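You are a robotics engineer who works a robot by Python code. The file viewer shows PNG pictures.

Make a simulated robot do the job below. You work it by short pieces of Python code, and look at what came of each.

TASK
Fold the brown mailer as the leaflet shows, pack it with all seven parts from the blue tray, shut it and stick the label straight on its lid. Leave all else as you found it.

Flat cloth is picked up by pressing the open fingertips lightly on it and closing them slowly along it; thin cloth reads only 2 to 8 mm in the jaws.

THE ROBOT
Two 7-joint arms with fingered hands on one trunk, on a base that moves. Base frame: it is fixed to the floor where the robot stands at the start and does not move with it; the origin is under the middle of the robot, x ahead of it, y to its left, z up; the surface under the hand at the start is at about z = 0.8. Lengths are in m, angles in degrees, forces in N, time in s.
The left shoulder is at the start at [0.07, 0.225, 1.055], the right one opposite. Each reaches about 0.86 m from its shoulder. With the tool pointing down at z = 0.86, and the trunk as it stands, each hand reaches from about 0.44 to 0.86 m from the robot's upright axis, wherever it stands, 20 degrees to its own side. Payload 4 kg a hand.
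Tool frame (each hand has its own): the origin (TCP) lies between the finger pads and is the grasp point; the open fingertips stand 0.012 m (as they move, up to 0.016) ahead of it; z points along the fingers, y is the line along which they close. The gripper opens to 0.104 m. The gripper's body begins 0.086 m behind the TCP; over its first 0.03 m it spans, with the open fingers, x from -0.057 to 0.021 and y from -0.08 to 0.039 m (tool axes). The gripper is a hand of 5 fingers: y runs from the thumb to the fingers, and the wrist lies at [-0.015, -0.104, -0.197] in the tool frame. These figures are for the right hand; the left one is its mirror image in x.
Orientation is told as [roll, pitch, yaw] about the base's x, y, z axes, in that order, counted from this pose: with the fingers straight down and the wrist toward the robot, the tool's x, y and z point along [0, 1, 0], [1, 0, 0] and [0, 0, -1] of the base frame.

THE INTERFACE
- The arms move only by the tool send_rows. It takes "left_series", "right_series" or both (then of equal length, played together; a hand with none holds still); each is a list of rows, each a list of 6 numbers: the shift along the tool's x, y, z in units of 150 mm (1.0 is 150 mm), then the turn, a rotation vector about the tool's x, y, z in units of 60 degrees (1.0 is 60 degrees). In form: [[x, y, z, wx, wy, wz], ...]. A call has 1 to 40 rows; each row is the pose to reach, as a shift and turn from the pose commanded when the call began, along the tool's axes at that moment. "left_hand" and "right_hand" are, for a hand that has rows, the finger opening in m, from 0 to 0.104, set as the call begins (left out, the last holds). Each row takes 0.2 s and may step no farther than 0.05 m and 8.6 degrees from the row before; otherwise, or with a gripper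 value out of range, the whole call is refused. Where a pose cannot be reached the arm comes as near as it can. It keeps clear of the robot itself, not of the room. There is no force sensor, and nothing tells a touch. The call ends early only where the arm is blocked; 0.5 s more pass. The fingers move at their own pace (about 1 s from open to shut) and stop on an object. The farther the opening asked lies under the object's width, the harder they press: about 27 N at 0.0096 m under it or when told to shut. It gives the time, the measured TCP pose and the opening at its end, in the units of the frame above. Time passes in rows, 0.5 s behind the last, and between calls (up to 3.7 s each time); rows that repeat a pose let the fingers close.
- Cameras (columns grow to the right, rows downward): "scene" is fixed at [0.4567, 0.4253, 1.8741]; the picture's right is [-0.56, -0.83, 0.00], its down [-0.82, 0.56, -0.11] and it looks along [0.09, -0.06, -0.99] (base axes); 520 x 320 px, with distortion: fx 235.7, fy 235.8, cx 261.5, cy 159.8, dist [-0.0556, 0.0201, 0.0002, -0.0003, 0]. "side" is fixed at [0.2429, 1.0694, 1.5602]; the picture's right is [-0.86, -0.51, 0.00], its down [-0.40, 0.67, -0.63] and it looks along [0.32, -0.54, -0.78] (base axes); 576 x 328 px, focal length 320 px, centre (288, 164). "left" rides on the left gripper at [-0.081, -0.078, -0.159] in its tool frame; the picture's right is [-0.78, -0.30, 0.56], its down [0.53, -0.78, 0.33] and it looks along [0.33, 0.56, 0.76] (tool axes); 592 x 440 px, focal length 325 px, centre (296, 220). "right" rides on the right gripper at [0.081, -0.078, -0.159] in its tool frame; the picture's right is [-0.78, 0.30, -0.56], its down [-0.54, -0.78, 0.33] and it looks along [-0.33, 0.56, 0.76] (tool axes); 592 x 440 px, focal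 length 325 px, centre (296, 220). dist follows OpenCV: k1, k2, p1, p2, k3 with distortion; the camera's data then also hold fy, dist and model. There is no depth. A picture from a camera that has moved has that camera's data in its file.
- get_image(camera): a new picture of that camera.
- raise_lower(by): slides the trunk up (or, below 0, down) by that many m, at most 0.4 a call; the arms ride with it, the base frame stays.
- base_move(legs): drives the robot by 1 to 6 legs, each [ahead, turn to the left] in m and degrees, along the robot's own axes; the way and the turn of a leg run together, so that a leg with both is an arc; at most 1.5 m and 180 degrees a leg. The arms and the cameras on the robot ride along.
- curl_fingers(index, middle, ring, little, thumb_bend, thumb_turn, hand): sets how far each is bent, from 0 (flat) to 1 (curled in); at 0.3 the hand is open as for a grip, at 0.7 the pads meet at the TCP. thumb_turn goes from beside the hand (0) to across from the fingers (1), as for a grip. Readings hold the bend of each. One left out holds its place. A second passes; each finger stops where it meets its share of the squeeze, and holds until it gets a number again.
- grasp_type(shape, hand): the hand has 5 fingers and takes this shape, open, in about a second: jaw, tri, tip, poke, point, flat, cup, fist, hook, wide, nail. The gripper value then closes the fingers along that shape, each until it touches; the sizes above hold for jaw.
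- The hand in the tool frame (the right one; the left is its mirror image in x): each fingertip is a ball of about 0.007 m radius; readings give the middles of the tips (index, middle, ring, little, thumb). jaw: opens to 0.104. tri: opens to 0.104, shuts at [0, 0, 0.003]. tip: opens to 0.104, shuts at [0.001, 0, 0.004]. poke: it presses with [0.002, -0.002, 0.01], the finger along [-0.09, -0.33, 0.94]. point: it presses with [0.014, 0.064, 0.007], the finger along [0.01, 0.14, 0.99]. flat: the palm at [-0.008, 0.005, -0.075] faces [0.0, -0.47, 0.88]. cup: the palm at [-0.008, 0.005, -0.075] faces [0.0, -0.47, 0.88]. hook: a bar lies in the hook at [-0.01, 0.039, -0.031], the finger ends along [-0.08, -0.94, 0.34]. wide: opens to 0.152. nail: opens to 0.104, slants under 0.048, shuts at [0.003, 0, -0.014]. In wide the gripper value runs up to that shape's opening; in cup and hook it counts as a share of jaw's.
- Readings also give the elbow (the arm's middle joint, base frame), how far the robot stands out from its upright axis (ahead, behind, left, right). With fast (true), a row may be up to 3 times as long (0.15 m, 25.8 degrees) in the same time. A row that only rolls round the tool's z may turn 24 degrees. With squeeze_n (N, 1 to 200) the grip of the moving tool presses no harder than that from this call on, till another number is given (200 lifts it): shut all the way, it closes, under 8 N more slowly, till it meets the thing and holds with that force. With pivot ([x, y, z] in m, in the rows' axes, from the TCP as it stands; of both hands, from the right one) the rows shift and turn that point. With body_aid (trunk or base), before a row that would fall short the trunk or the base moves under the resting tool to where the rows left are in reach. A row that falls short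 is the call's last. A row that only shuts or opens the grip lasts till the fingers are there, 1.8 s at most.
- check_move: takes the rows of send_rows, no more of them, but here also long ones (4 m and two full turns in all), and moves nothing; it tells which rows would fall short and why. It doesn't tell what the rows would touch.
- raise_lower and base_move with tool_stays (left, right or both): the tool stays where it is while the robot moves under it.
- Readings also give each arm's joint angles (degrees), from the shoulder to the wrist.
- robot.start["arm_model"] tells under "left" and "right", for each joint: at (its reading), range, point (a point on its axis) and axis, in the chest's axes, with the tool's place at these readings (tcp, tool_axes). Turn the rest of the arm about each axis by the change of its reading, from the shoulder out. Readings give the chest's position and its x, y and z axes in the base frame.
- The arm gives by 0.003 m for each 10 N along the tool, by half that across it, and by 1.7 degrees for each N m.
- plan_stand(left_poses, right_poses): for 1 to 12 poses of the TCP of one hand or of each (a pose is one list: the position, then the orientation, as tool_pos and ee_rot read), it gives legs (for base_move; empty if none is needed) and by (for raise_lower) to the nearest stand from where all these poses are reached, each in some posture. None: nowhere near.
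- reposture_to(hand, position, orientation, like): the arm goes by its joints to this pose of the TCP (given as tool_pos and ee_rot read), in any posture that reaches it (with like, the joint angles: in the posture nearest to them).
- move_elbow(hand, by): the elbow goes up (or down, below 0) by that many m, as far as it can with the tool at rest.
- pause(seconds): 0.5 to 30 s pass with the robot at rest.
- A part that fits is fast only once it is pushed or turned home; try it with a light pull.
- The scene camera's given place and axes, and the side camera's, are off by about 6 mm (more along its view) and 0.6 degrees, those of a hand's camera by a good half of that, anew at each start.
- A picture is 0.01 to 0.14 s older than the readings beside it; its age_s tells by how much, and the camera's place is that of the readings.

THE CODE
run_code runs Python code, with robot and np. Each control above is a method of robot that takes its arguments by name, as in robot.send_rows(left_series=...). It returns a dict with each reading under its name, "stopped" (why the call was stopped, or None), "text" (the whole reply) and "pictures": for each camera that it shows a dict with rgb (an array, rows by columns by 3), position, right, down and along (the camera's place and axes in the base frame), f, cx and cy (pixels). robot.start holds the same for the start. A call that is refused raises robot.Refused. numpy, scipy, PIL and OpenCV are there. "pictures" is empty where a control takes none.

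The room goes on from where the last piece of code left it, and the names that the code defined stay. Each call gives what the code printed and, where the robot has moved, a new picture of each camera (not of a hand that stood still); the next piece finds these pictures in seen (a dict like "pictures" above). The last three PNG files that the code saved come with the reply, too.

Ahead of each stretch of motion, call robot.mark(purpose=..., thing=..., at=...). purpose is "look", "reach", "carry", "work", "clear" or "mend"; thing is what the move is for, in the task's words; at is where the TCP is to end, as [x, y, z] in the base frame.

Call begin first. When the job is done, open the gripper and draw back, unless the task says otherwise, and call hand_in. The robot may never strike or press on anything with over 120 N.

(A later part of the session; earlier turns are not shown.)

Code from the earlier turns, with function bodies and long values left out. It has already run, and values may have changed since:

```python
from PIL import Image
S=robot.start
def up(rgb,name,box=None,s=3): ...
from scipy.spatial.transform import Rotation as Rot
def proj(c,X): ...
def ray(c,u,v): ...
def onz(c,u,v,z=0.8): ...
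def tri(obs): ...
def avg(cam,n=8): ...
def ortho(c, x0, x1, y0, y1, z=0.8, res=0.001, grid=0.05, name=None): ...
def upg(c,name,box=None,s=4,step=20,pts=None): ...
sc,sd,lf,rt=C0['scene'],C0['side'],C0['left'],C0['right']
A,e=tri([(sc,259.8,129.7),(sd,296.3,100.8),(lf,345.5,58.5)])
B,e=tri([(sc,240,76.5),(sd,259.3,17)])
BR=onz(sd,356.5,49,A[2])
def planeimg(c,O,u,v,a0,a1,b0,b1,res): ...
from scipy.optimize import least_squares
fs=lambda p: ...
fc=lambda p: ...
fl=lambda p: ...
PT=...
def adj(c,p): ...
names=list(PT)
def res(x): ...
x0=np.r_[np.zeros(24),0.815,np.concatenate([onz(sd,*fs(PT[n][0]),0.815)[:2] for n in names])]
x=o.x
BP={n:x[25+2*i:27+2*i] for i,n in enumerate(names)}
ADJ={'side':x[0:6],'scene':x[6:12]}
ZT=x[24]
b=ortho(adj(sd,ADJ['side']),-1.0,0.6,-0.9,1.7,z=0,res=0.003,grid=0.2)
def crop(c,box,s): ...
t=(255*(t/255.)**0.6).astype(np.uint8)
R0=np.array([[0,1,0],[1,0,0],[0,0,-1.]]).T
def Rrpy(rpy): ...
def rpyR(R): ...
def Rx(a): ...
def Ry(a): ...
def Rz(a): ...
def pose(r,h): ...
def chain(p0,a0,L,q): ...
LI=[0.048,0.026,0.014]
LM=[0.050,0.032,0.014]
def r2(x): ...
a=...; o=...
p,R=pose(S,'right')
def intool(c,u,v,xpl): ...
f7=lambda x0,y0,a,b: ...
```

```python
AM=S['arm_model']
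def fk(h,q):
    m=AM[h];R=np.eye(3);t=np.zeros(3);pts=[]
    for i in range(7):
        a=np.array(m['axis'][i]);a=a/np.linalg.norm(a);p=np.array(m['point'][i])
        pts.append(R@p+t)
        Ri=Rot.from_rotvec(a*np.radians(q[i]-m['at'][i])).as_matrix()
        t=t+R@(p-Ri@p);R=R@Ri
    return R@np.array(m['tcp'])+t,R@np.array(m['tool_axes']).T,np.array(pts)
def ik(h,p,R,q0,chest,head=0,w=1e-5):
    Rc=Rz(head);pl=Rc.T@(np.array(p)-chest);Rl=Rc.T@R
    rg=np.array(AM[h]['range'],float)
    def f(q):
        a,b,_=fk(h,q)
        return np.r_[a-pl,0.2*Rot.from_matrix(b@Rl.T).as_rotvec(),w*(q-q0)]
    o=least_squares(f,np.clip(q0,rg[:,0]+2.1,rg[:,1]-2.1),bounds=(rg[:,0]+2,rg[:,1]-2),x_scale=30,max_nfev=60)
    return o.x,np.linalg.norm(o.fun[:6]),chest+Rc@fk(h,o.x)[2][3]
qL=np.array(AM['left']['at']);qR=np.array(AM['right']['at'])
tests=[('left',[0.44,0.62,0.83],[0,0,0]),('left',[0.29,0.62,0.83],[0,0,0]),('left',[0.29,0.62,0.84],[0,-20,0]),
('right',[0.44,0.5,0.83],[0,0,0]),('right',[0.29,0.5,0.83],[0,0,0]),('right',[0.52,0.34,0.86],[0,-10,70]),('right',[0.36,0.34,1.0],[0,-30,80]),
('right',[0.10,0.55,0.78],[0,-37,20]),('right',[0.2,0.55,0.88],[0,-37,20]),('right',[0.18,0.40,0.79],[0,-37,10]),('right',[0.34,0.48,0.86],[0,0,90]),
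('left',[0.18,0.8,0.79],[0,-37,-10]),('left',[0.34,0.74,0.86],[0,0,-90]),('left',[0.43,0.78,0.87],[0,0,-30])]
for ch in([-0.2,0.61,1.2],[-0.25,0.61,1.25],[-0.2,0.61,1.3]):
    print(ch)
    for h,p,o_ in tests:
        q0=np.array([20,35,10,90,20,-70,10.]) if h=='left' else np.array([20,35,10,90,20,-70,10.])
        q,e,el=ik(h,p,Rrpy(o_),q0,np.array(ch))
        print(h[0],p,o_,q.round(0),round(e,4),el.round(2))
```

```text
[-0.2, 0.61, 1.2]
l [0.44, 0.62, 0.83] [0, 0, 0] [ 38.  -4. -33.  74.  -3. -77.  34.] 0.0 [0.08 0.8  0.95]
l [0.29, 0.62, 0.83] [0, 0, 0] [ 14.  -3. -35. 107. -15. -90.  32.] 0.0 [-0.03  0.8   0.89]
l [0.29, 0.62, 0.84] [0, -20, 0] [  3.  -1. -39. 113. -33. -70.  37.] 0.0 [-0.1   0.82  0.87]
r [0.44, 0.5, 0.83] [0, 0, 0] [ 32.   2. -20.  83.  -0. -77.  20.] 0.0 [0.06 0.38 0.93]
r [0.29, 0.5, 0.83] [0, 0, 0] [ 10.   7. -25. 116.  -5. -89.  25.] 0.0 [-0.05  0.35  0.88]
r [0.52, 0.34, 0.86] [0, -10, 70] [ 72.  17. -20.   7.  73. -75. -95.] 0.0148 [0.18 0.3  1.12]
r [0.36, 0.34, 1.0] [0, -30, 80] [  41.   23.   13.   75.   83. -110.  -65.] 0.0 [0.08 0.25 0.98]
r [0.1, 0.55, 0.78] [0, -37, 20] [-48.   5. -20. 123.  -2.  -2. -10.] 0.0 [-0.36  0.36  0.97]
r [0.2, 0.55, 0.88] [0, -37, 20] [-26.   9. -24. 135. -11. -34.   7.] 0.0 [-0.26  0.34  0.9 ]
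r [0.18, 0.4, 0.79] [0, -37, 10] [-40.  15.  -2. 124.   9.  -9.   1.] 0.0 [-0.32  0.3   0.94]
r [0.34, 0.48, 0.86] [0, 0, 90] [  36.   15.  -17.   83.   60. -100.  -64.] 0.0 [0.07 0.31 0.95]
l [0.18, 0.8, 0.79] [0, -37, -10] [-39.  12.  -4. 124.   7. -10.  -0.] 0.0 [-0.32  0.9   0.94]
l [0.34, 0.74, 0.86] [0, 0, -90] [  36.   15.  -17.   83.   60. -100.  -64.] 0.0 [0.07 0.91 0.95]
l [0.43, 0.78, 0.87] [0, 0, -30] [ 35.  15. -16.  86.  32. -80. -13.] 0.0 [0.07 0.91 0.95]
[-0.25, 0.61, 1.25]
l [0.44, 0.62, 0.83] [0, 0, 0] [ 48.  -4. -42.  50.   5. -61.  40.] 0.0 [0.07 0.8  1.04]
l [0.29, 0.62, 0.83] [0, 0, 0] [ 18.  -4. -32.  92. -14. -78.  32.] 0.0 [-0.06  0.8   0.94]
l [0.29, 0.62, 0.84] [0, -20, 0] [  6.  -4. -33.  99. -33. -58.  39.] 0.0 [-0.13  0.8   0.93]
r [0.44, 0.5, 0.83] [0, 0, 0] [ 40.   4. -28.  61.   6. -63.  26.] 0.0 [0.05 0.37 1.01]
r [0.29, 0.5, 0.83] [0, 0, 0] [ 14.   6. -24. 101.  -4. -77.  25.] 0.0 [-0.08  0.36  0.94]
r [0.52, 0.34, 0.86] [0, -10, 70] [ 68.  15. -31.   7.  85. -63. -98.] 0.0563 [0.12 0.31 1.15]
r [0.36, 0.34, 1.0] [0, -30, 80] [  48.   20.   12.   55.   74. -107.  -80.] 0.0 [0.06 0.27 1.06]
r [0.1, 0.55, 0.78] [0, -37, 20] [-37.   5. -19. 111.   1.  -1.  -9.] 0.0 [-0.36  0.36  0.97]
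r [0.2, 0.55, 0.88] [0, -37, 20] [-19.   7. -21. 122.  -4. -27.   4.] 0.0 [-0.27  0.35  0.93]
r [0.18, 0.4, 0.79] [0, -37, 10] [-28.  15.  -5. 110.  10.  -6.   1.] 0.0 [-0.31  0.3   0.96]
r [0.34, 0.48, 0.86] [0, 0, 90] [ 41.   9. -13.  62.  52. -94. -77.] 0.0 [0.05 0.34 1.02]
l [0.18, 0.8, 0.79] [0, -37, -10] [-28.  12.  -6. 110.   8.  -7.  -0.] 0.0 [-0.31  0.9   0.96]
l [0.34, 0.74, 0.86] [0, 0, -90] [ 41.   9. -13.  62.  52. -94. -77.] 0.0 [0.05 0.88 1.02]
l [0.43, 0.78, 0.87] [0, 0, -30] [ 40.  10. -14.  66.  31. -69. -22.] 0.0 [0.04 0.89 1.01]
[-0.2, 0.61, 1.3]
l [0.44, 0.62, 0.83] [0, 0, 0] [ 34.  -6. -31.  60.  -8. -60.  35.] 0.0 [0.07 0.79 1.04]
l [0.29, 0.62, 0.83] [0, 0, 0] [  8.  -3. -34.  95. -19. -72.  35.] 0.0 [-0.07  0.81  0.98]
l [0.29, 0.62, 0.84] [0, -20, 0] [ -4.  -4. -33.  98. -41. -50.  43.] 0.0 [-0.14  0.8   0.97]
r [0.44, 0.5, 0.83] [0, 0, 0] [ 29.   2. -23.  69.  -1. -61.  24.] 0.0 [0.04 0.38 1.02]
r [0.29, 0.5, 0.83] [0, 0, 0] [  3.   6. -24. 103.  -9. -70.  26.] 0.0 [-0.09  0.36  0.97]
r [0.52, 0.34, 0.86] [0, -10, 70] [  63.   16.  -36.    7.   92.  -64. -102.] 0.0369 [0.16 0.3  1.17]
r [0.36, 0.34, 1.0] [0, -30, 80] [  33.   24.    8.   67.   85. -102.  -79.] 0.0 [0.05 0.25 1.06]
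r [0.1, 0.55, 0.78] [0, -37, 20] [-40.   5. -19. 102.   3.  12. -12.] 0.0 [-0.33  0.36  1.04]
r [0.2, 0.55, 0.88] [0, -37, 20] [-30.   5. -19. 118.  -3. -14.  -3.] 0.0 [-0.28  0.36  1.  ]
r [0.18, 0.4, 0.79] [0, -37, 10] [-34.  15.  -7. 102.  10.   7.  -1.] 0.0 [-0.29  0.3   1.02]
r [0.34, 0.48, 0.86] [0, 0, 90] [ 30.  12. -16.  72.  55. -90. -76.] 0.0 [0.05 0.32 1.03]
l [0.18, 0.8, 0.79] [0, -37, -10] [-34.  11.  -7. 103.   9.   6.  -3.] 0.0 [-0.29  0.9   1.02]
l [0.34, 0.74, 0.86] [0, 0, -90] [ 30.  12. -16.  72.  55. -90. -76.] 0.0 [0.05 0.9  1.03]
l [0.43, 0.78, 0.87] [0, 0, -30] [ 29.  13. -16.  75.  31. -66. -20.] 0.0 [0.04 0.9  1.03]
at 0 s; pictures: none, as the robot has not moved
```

```python
def drive(st,legs):
    x,y,h=st
    for d,t in legs:
        n=50
        for i in range(n):
            h+=t/n/2;x+=d/n*np.cos(np.radians(h));y+=d/n*np.sin(np.radians(h));h+=t/n/2
    return np.array([x,y,h])
o=least_squares(lambda v:(drive([0,0,0],[[-0.08,v[0]],[v[1],0],[-0.08,v[2]]])-[-0.18,0.60,1.7])*[1,1,0.01],[-75,-0.5,75])
legs=[[-0.08,round(o.x[0],1)],[round(o.x[1],3),0],[-0.08,round(o.x[2],1)]];print(legs)
robot.mark(purpose='reach',thing='brown mailer',at=[0.437,0.624,1.11])
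r=robot.raise_lower(by=0.17);print(r['stopped'])
r=robot.base_move(legs=legs);print(r['text'])
```

```text
[[-0.08, np.float64(-82.2)], [np.float64(-0.509), 0], [-0.08, np.float64(83.9)]]
None
time_s: 12.9
left_tool_pos: [0.1124, 1.0212, 1.162]
left_ee_rot: [0.1, 0.0, 3.3]
left_finger_gap: 0.1036
left_shape: jaw
left_bend: [0.3, 0.3, 0.3, 0.3, 0.3, 0.97]
left_fingertips: [[-0.0053, 0.0578, 0.0037], [0.0109, 0.0589, 0.004], [0.0279, 0.0596, 0.0004], [0.0432, 0.0572, -0.0191], [-0.0004, -0.0595, 0.0019]]
left_joint angles: [-4.3, 67.3, 56.8, 137.2, 87.8, -111.2, 29.4]
left_elbow: [-0.1386, 1.1482, 1.1114]
right_tool_pos: [0.4301, 0.6486, 1.1091]
right_ee_rot: [-0.1, 0.0, 3.0]
right_finger_gap: 0.1036
right_shape: jaw
right_bend: [0.3, 0.3, 0.3, 0.3, 0.3, 0.97]
right_fingertips: [[0.0058, 0.0573, 0.0026], [-0.0106, 0.0589, 0.0039], [-0.0274, 0.0585, 0.0004], [-0.043, 0.0575, -0.0191], [0.0001, -0.0591, 0.0024]]
right_joint angles: [63.2, -5.3, -33.9, 84.9, 10.9, -109.4, 36.5]
right_elbow: [0.1948, 0.4439, 1.0922]
trunk travel left (down, up): [-0.72, 0.22]
robot x, y, heading: [-0.1853, 0.6101, 3.3]
stands out: [0.694, 0.27, 0.609, 0.308]
chest position: [-0.1842, 0.6074, 1.2253]
chest axes: [[0.9984, 0.0558, -0.0005], [-0.0558, 0.9984, -0.0001], [0.0005, 0.0002, 1.0]]
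at 13 s; pictures: scene, right, left, side
```

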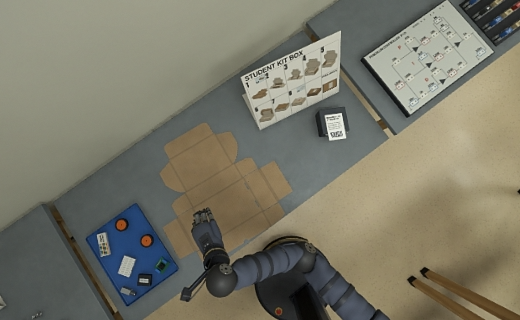

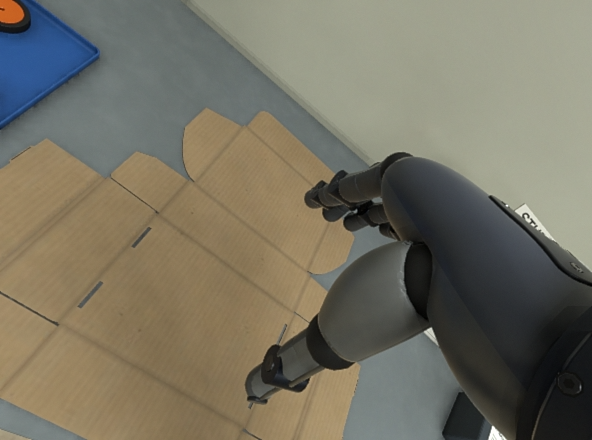

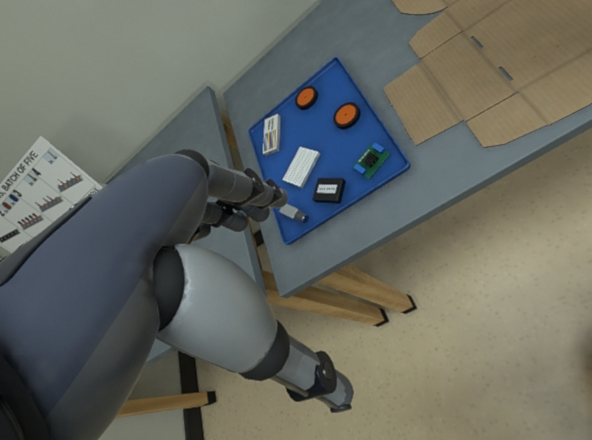

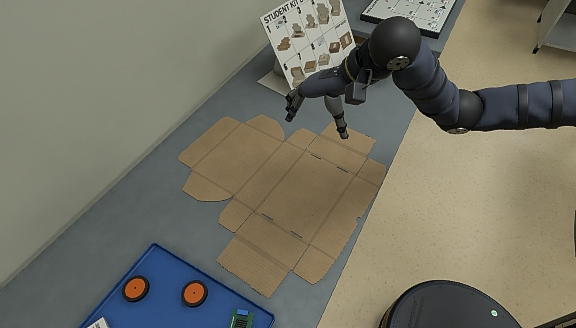

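```python
r1=r
C1={k:avg(k) for k in ['scene','side','left','right']}
upg(C1['right'],'a.png',(0,80,380,440),4,20)
upg(C1['left'],'b.png',(230,0,592,260),4,20)
def tipsw(r,h,extra=True):
    p,R=pose(r,h);m=1 if h=='right' else -1
    T=list(r[h+'_fingertips'])+([[-0.015*m,-0.104,-0.197]] if extra else [])
    return np.array([p+R@np.array(t) for t in T])
upg(C1['side'],'c.png',(275,5,430,150),9,10,pts=proj(C1['side'],tipsw(r1,'right')))
```

```text
at 13 s; pictures: a.png, b.png, c.png
```

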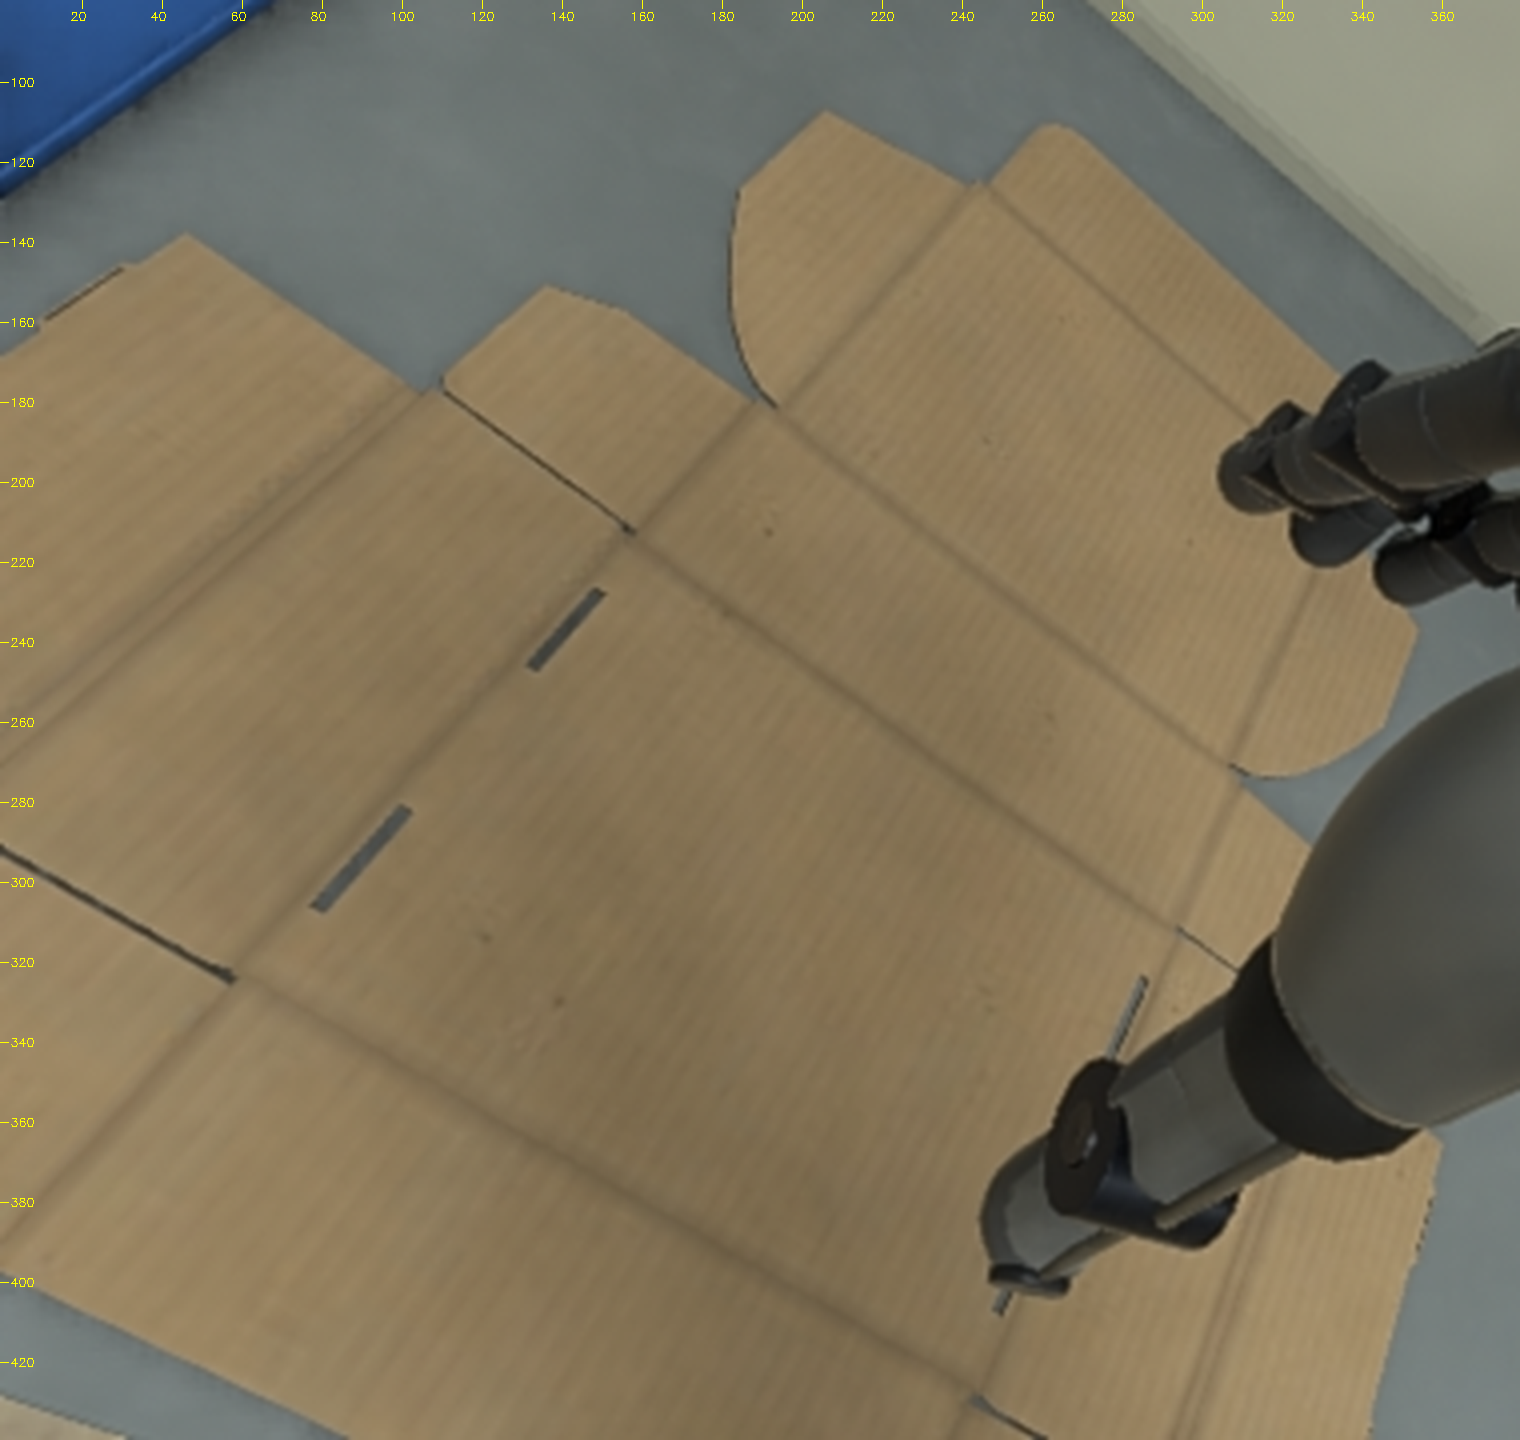

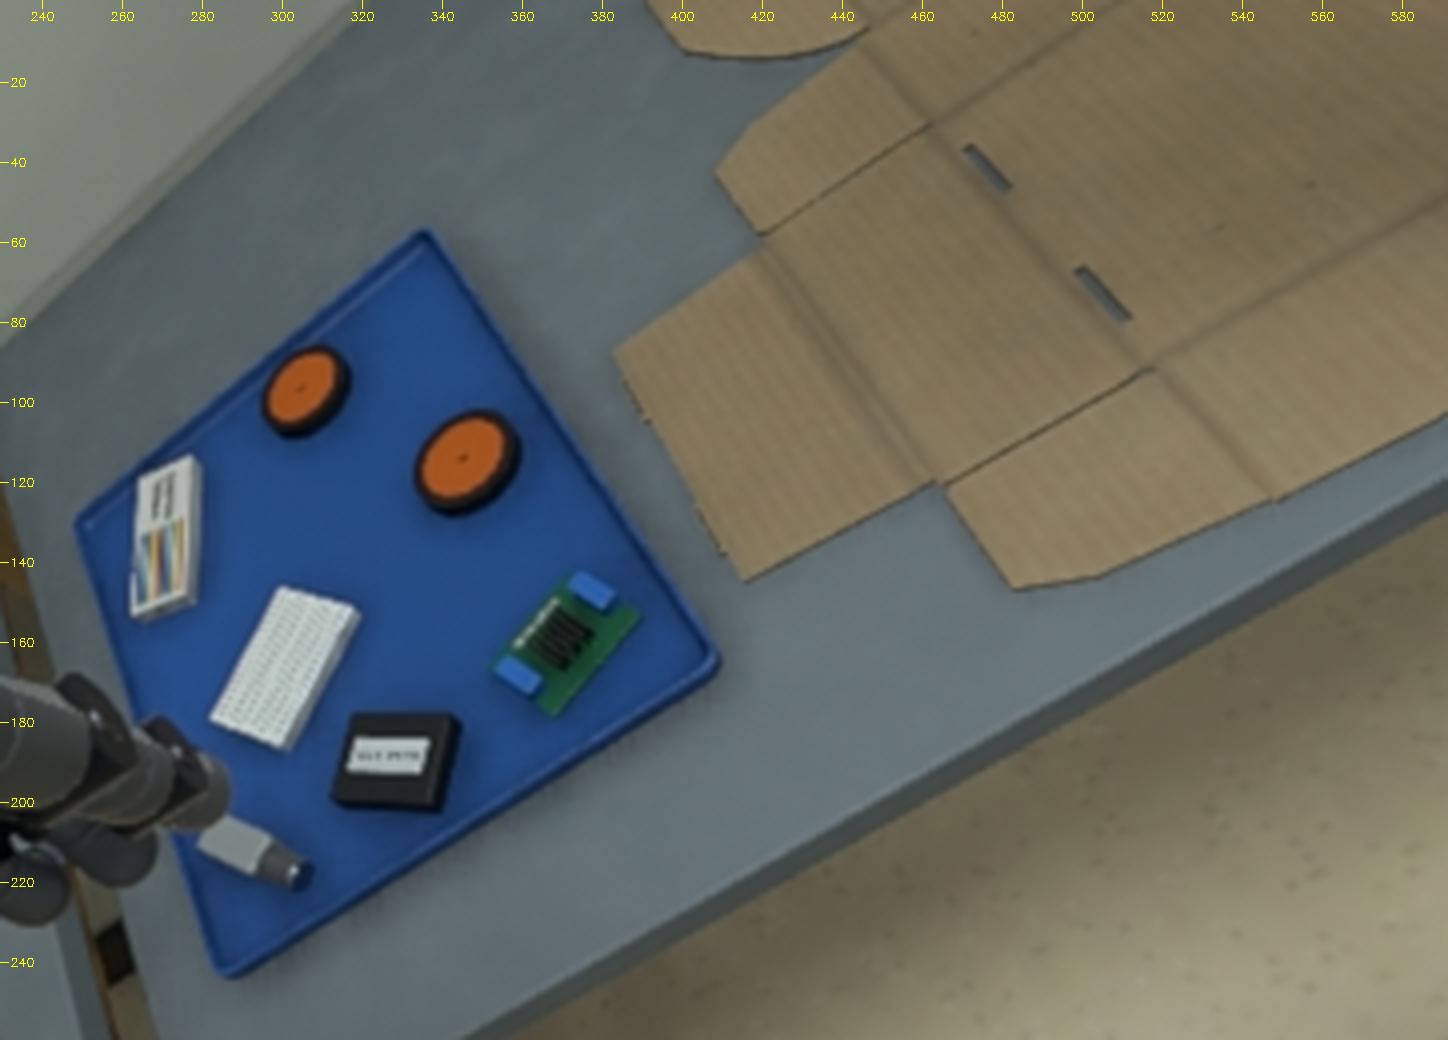

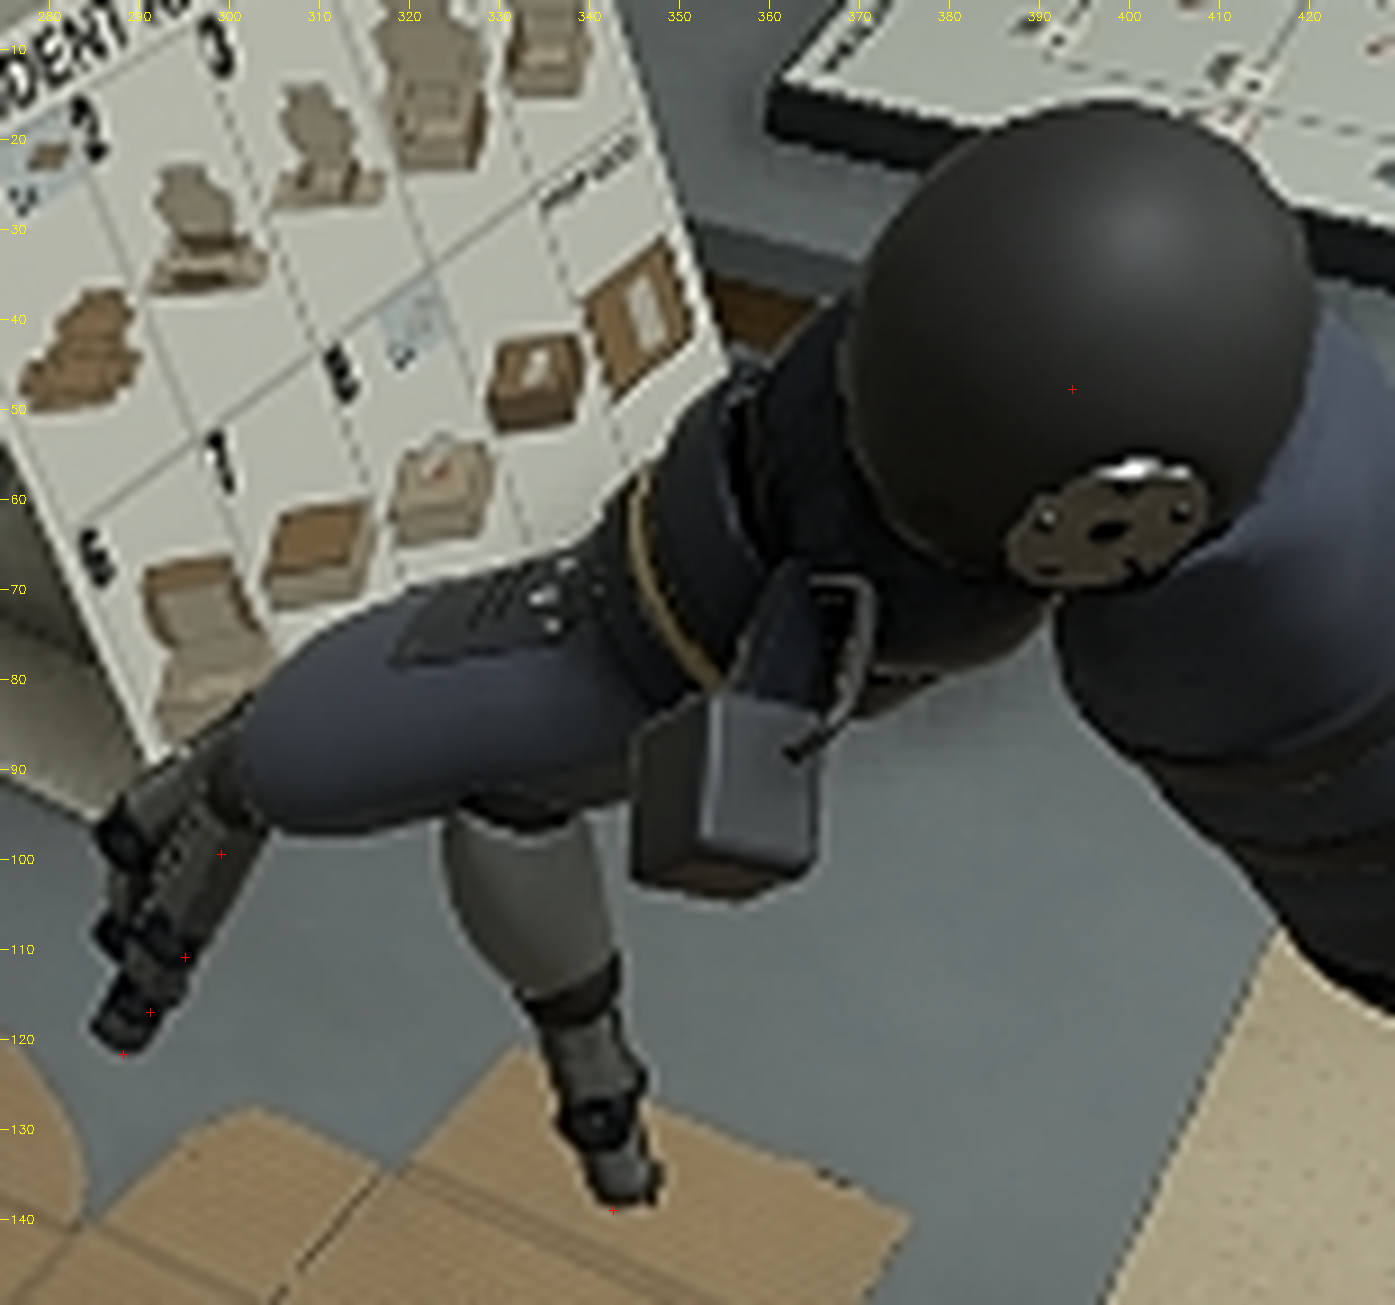

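```python
upg(C1['scene'],'a.png',(170,195,260,305),10,10,pts=proj(C1['scene'],tipsw(r1,'right')))
uu=(BR-A)/np.linalg.norm(BR-A); vv=B-A; vv=vv-uu*(uu@vv); vv/=np.linalg.norm(vv)
Image.fromarray(planeimg(C1['scene'],A,uu,vv,-0.01,0.44,-0.01,0.31,0.0003)).save('b.png')
p,R=pose(S,'right');p2,R2=pose(S,'left')
t=np.hstack([np.array(Image.fromarray(c['rgb'])) for c in (rt,lf)])
for h,c in(('right',rt),('left',lf)):
    print(h,proj(c,tipsw(S,h,False)).round(1))
upg(t,'c.png',(230,160,592+370,425),2.5,0,pts=np.vstack([proj(rt,tipsw(S,'right',False)),proj(lf,tipsw(S,'left',False))+[592,0]]))
```

```text
right [[311.4 203.1]
 [328.4 214.8]
 [348.7 226.2]
 [384.1 230.3]
 [257.  385.6]]
left [[282.2 203.3]
 [264.6 214.8]
 [243.7 225. ]
 [209.2 230.4]
 [337.  385.4]]
at 13 s; pictures: a.png, b.png, c.png
```

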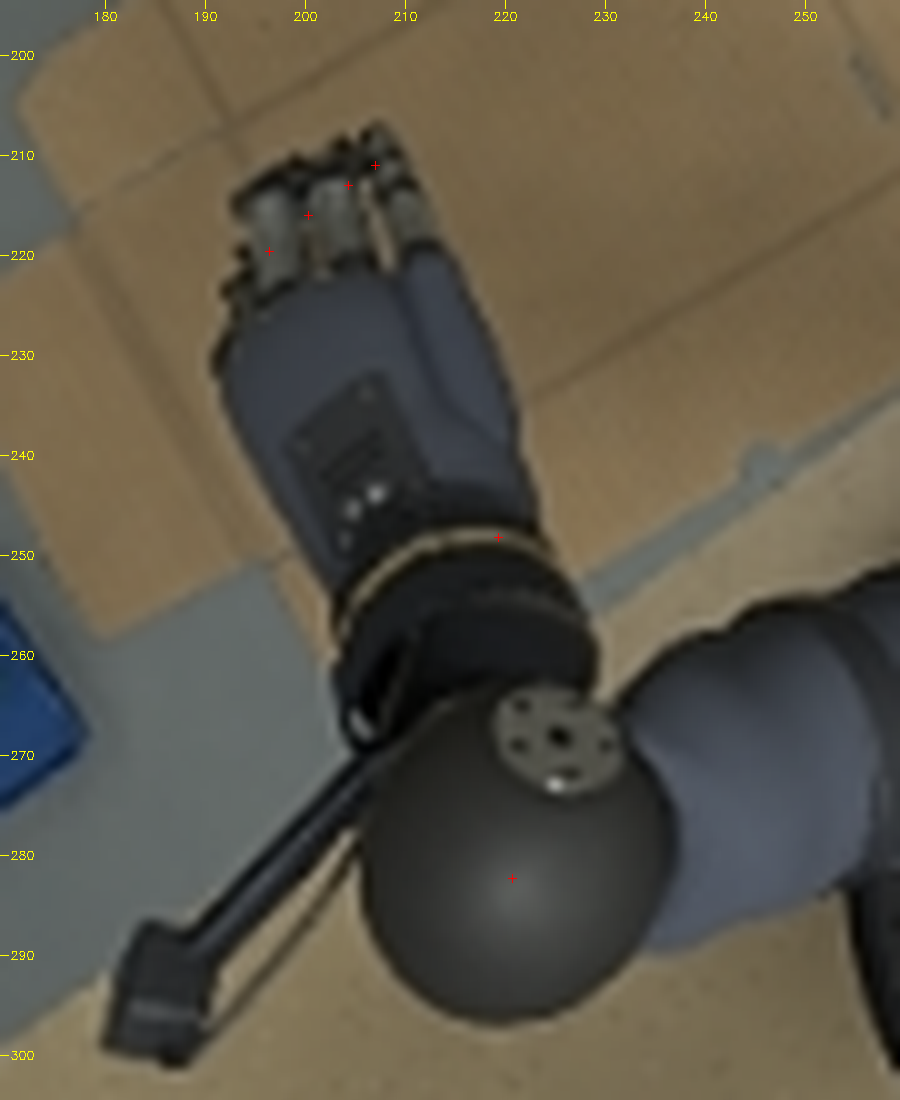

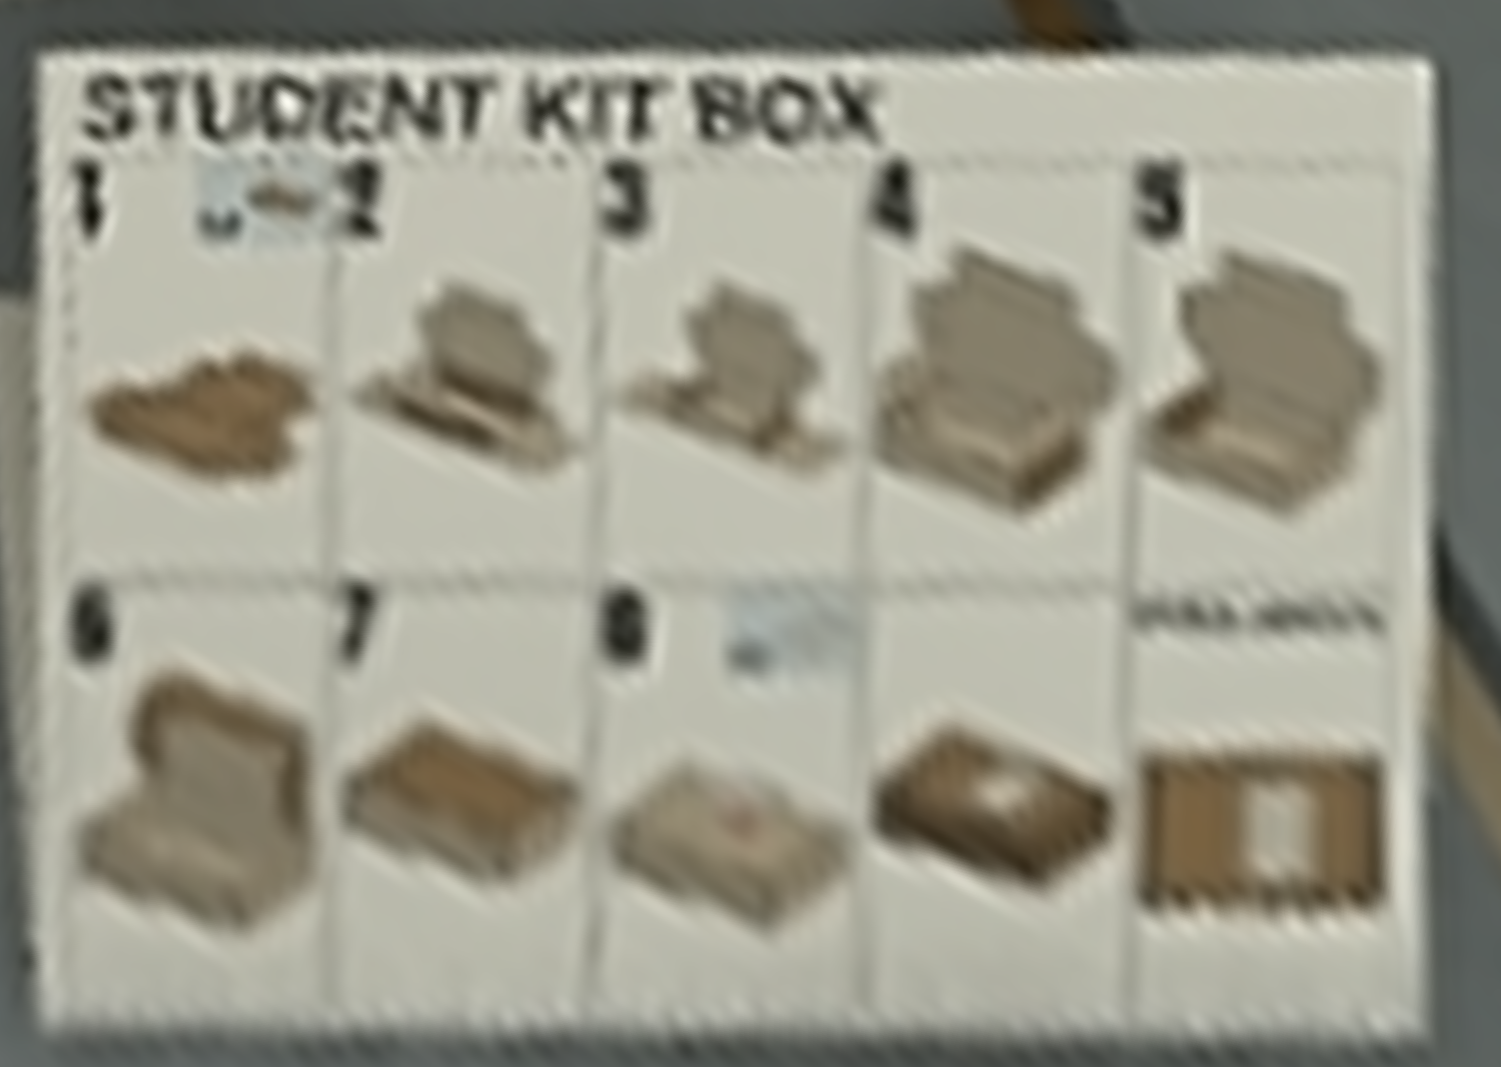

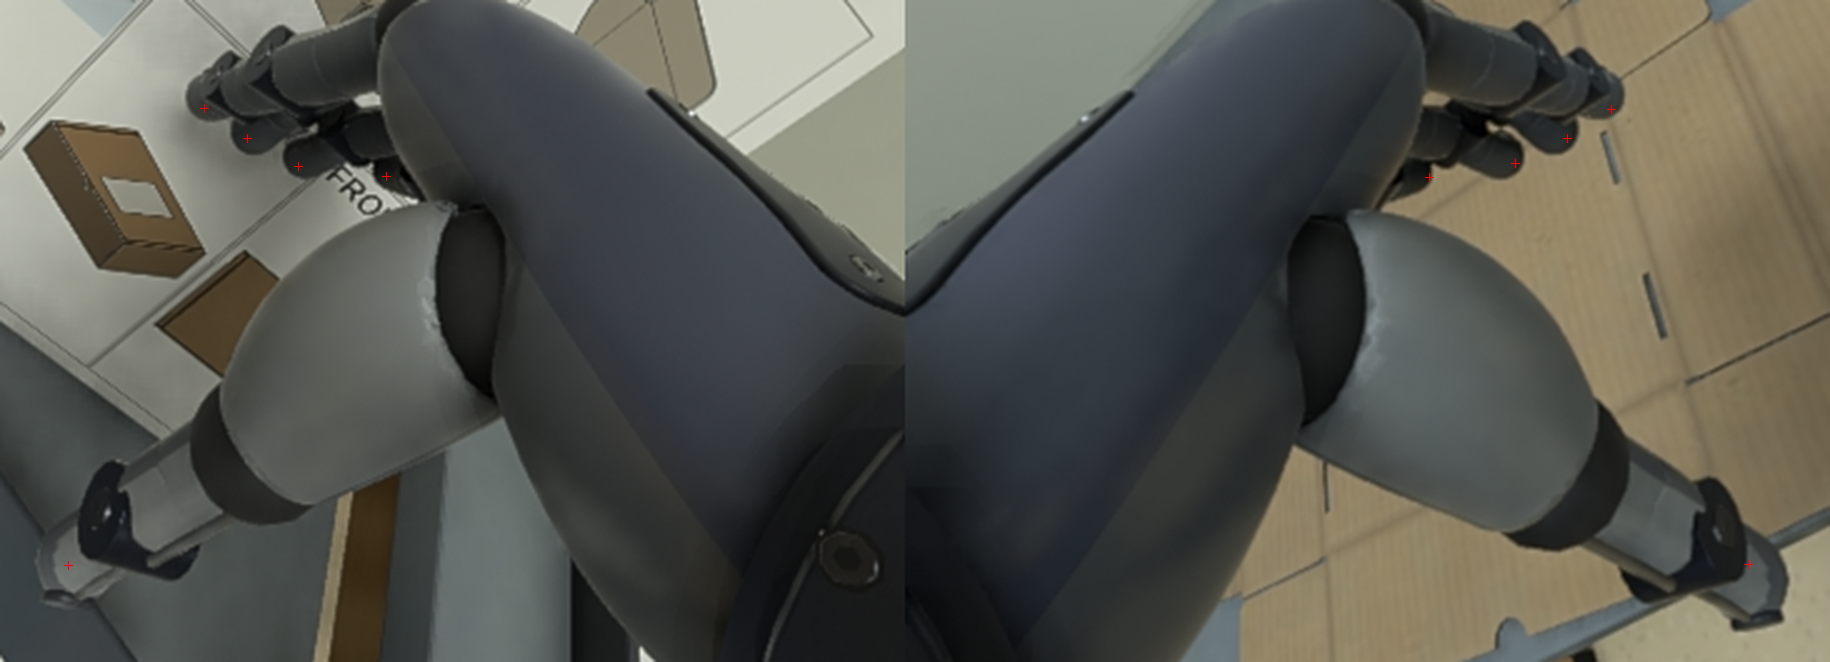

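```python
fr1=lambda p:(p[0]/4-0.5,80+p[1]/4-0.5)
fl1=lambda p:(230+p[0]/4-0.5,p[1]/4-0.5)
PR1={'Lin_far':(187,233),'base_FL':(634,532),'base_NL':(234,978),'base_FR':(1178,928),'base_NR':(974,1399),'dustL':(826,111),'slotFL':(566,630),'slotNL':(361,858),'lidFL':(982,182),'hingeL':(768,402),'Rin_far':(1443,1143),'hingeR':(1238,772)}
PL1={'Lin_far':(613,350),'Lin_near':(747,582),'base_FL':(930,125),'base_NL':(1152,369),'slotFL':(987,168),'slotNL':(1103,294),'hingeL':(866,35)}
def adjc(c,p):  # offsets in the camera's own axes
    M=np.array([c['right'],c['down'],c['along']]).T
    return adj(c,np.r_[M@p[:3],M@p[3:6]])
obs=[]
for n in names:
    for k,f,p in zip(('side','scene','l0'),(fs,fc,fl),PT[n]):
        if p: obs.append((k,n,f(p)))
obs+=[('r1',n,fr1(p)) for n,p in PR1.items()]+[('l1',n,fl1(p)) for n,p in PL1.items()]
obs+=[('scene','A',(259.8,129.7)),('side','A',(296.3,100.8)),('l0','A',(345.5,58.5))]
WL0=tipsw(S,'left');WR1=tipsw(r1,'right');RL0=pose(S,'left')[1];RR1=pose(r1,'right')[1]
def cams(x):
    return {'side':adjc(sd,x[0:6]),'scene':adjc(sc,x[6:12]),'l0':adj(adjc(lf,x[12:18]),x[24:30]),'l1':adj(adjc(C1['left'],x[12:18]),x[30:36]),'r1':adj(adjc(C1['right'],x[18:24]),x[36:42])}
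def res(x):
    cs=cams(x);z=x[42];r=[]
    Pn={n:np.r_[x[52+2*i:54+2*i],z] for i,n in enumerate(names)};Pn['A']=x[43:46]
    for k,n,uv in obs: r+=list((proj(cs[k],Pn[n])-uv)/(0.5 if k in('side','scene') else 0.8))
    for j,(sp,sr) in enumerate([(0.005,0.4),(0.005,0.4),(0.0025,0.25),(0.0025,0.25)]+[(0.0008,0.08)]*3):
        r+=list(x[6*j:6*j+3]/sp)+list(x[6*j+3:6*j+6]/np.radians(sr))
    ow=x[46:49];ot=x[49:52];m=np.array([-1,1,1])
    r+=list((proj(cs['side'],WR1[5]+RR1@ow)-(394.5,42))/1.2)+list((proj(cs['scene'],WR1[5]+RR1@ow)-(221.3,280))/1.0)
    r+=list((proj(cs['side'],WL0[5]+RL0@(ow*m))-(471.7,62.5))/1.2)+list((proj(cs['scene'],WL0[5]+RL0@(ow*m))-(314.5,253.7))/1.0)
    r+=list((proj(cs['side'],WR1[4]+RR1@ot)-(343.8,134.7))/0.8)+list((proj(cs['side'],WL0[4]+RL0@(ot*m))-(419.3,122))/0.8)
    r+=list((proj(cs['side'],WR1[0]+RR1@ot)-(288.3,118))/0.8)
    for k,W,Rr,mm,uv in(('l0',WL0,RL0,m,[(258.5,211.5),(238,221.3)]),('r1',WR1,RR1,1,[(331,211.5),(352,221.5)])):
        for i in(1,2): r+=list((proj(cs[k],W[i]+Rr@(ot*mm))-uv[i-1])/1.5)
    r+=list(ow/0.003)+list(ot/0.002)
    return np.array(r)
x0=np.r_[np.zeros(42),0.817,A,np.zeros(6),np.concatenate([BP[n] for n in names])]
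o=least_squares(res,x0);x=o.x;sdv=np.sqrt(np.diag(np.linalg.inv(o.jac.T@o.jac)))
print('cost',o.cost,len(o.fun)-len(x),'z',x[42],sdv[42],sdv[52:54],'A',x[43:46],'ow',x[46:49].round(4),'ot',x[49:52].round(4))
for j in range(7): print(x[6*j:6*j+3].round(4),np.degrees(x[6*j+3:6*j+6]).round(2))
CAL={'side':x[0:6],'scene':x[6:12],'left':x[12:18],'right':x[18:24]}
BP={n:x[52+2*i:54+2*i] for i,n in enumerate(names)};ZT=x[42]
cs=cams(x)
ctr=np.mean([BP[k] for k in('slotFR','slotNR','slotFL','slotNL')],0)
dv=(BP['Lin_far']+BP['Lin_near']+BP['dustL']-BP['Rin_far']-BP['Rin_near']-BP['dustR']);ang=np.degrees(np.arctan2(-dv[0],dv[1]))
print(ctr,ang)
for n in names: print(n,(Rz(-ang)[:2,:2]@(BP[n]-ctr)).round(4))
def orthob(c,ctr,ang,z,u0,u1,v0,v1,res=0.0004,grid=0.02):
    c2=dict(c);Rm=Rz(-ang);c2['position']=Rm@(c['position']-np.r_[ctr,0])
    for k in('right','down','along'):c2[k]=Rm@c[k]
    return ortho(c2,u0,u1,v0,v1,z,res,grid)
Image.fromarray(orthob(cs['r1'],ctr,ang,ZT,-0.18,0.42,-0.16,0.32)).save('a.png')
Image.fromarray(orthob(cs['l0'],ctr,ang,ZT,-0.18,0.42,-0.32,0.1)).save('b.png')
```

```text
cost 21.935889096975185 116 z 0.8074170625752919 0.0018182511318821728 [0.00187285 0.00128476] A [0.67535524 0.29053907 0.81067495] ow [-0.0002 -0.0008 -0.0018] ot [-0.      0.0007 -0.0024]
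[ 0.0005  0.0052 -0.0016] [-0.04 -0.26  0.24]
[-0.0008  0.0022 -0.0035] [-0.12 -0.14 -0.28]
[0.0005 0.0006 0.0049] [-0.19  0.4   0.43]
[-0.0014  0.0016 -0.0002] [-0.16 -0.02 -0.12]
[ 0.0004  0.0004 -0.0002] [ 0.01  0.01 -0.01]
[-0.0002 -0.0003 -0.0002] [-0.02  0.04 -0.03]
[-0.0002  0.     -0.0001] [-0.01  0.02  0.  ]
[0.45739339 0.61353887] -3.0406153590960763
Rin_far [ 0.08   -0.2937]
Rin_near [-0.0803 -0.2937]
base_FR [ 0.0881 -0.1318]
base_NR [-0.0884 -0.1308]
base_NL [-0.0881  0.1308]
base_FL [0.0879 0.1314]
dustR [ 0.301  -0.1909]
dustL [0.3008 0.1891]
Lin_far [0.0803 0.2924]
Lin_near [-0.0804  0.2925]
slotFR [ 0.0458 -0.1265]
slotNR [-0.0458 -0.1264]
slotFL [0.0461 0.1262]
slotNL [-0.046   0.1267]
lidFR [ 0.3309 -0.1218]
lidFL [0.3297 0.1192]
hingeR [ 0.1647 -0.1278]
hingeL [0.1639 0.1259]
at 13 s; pictures: a.png, b.png
```

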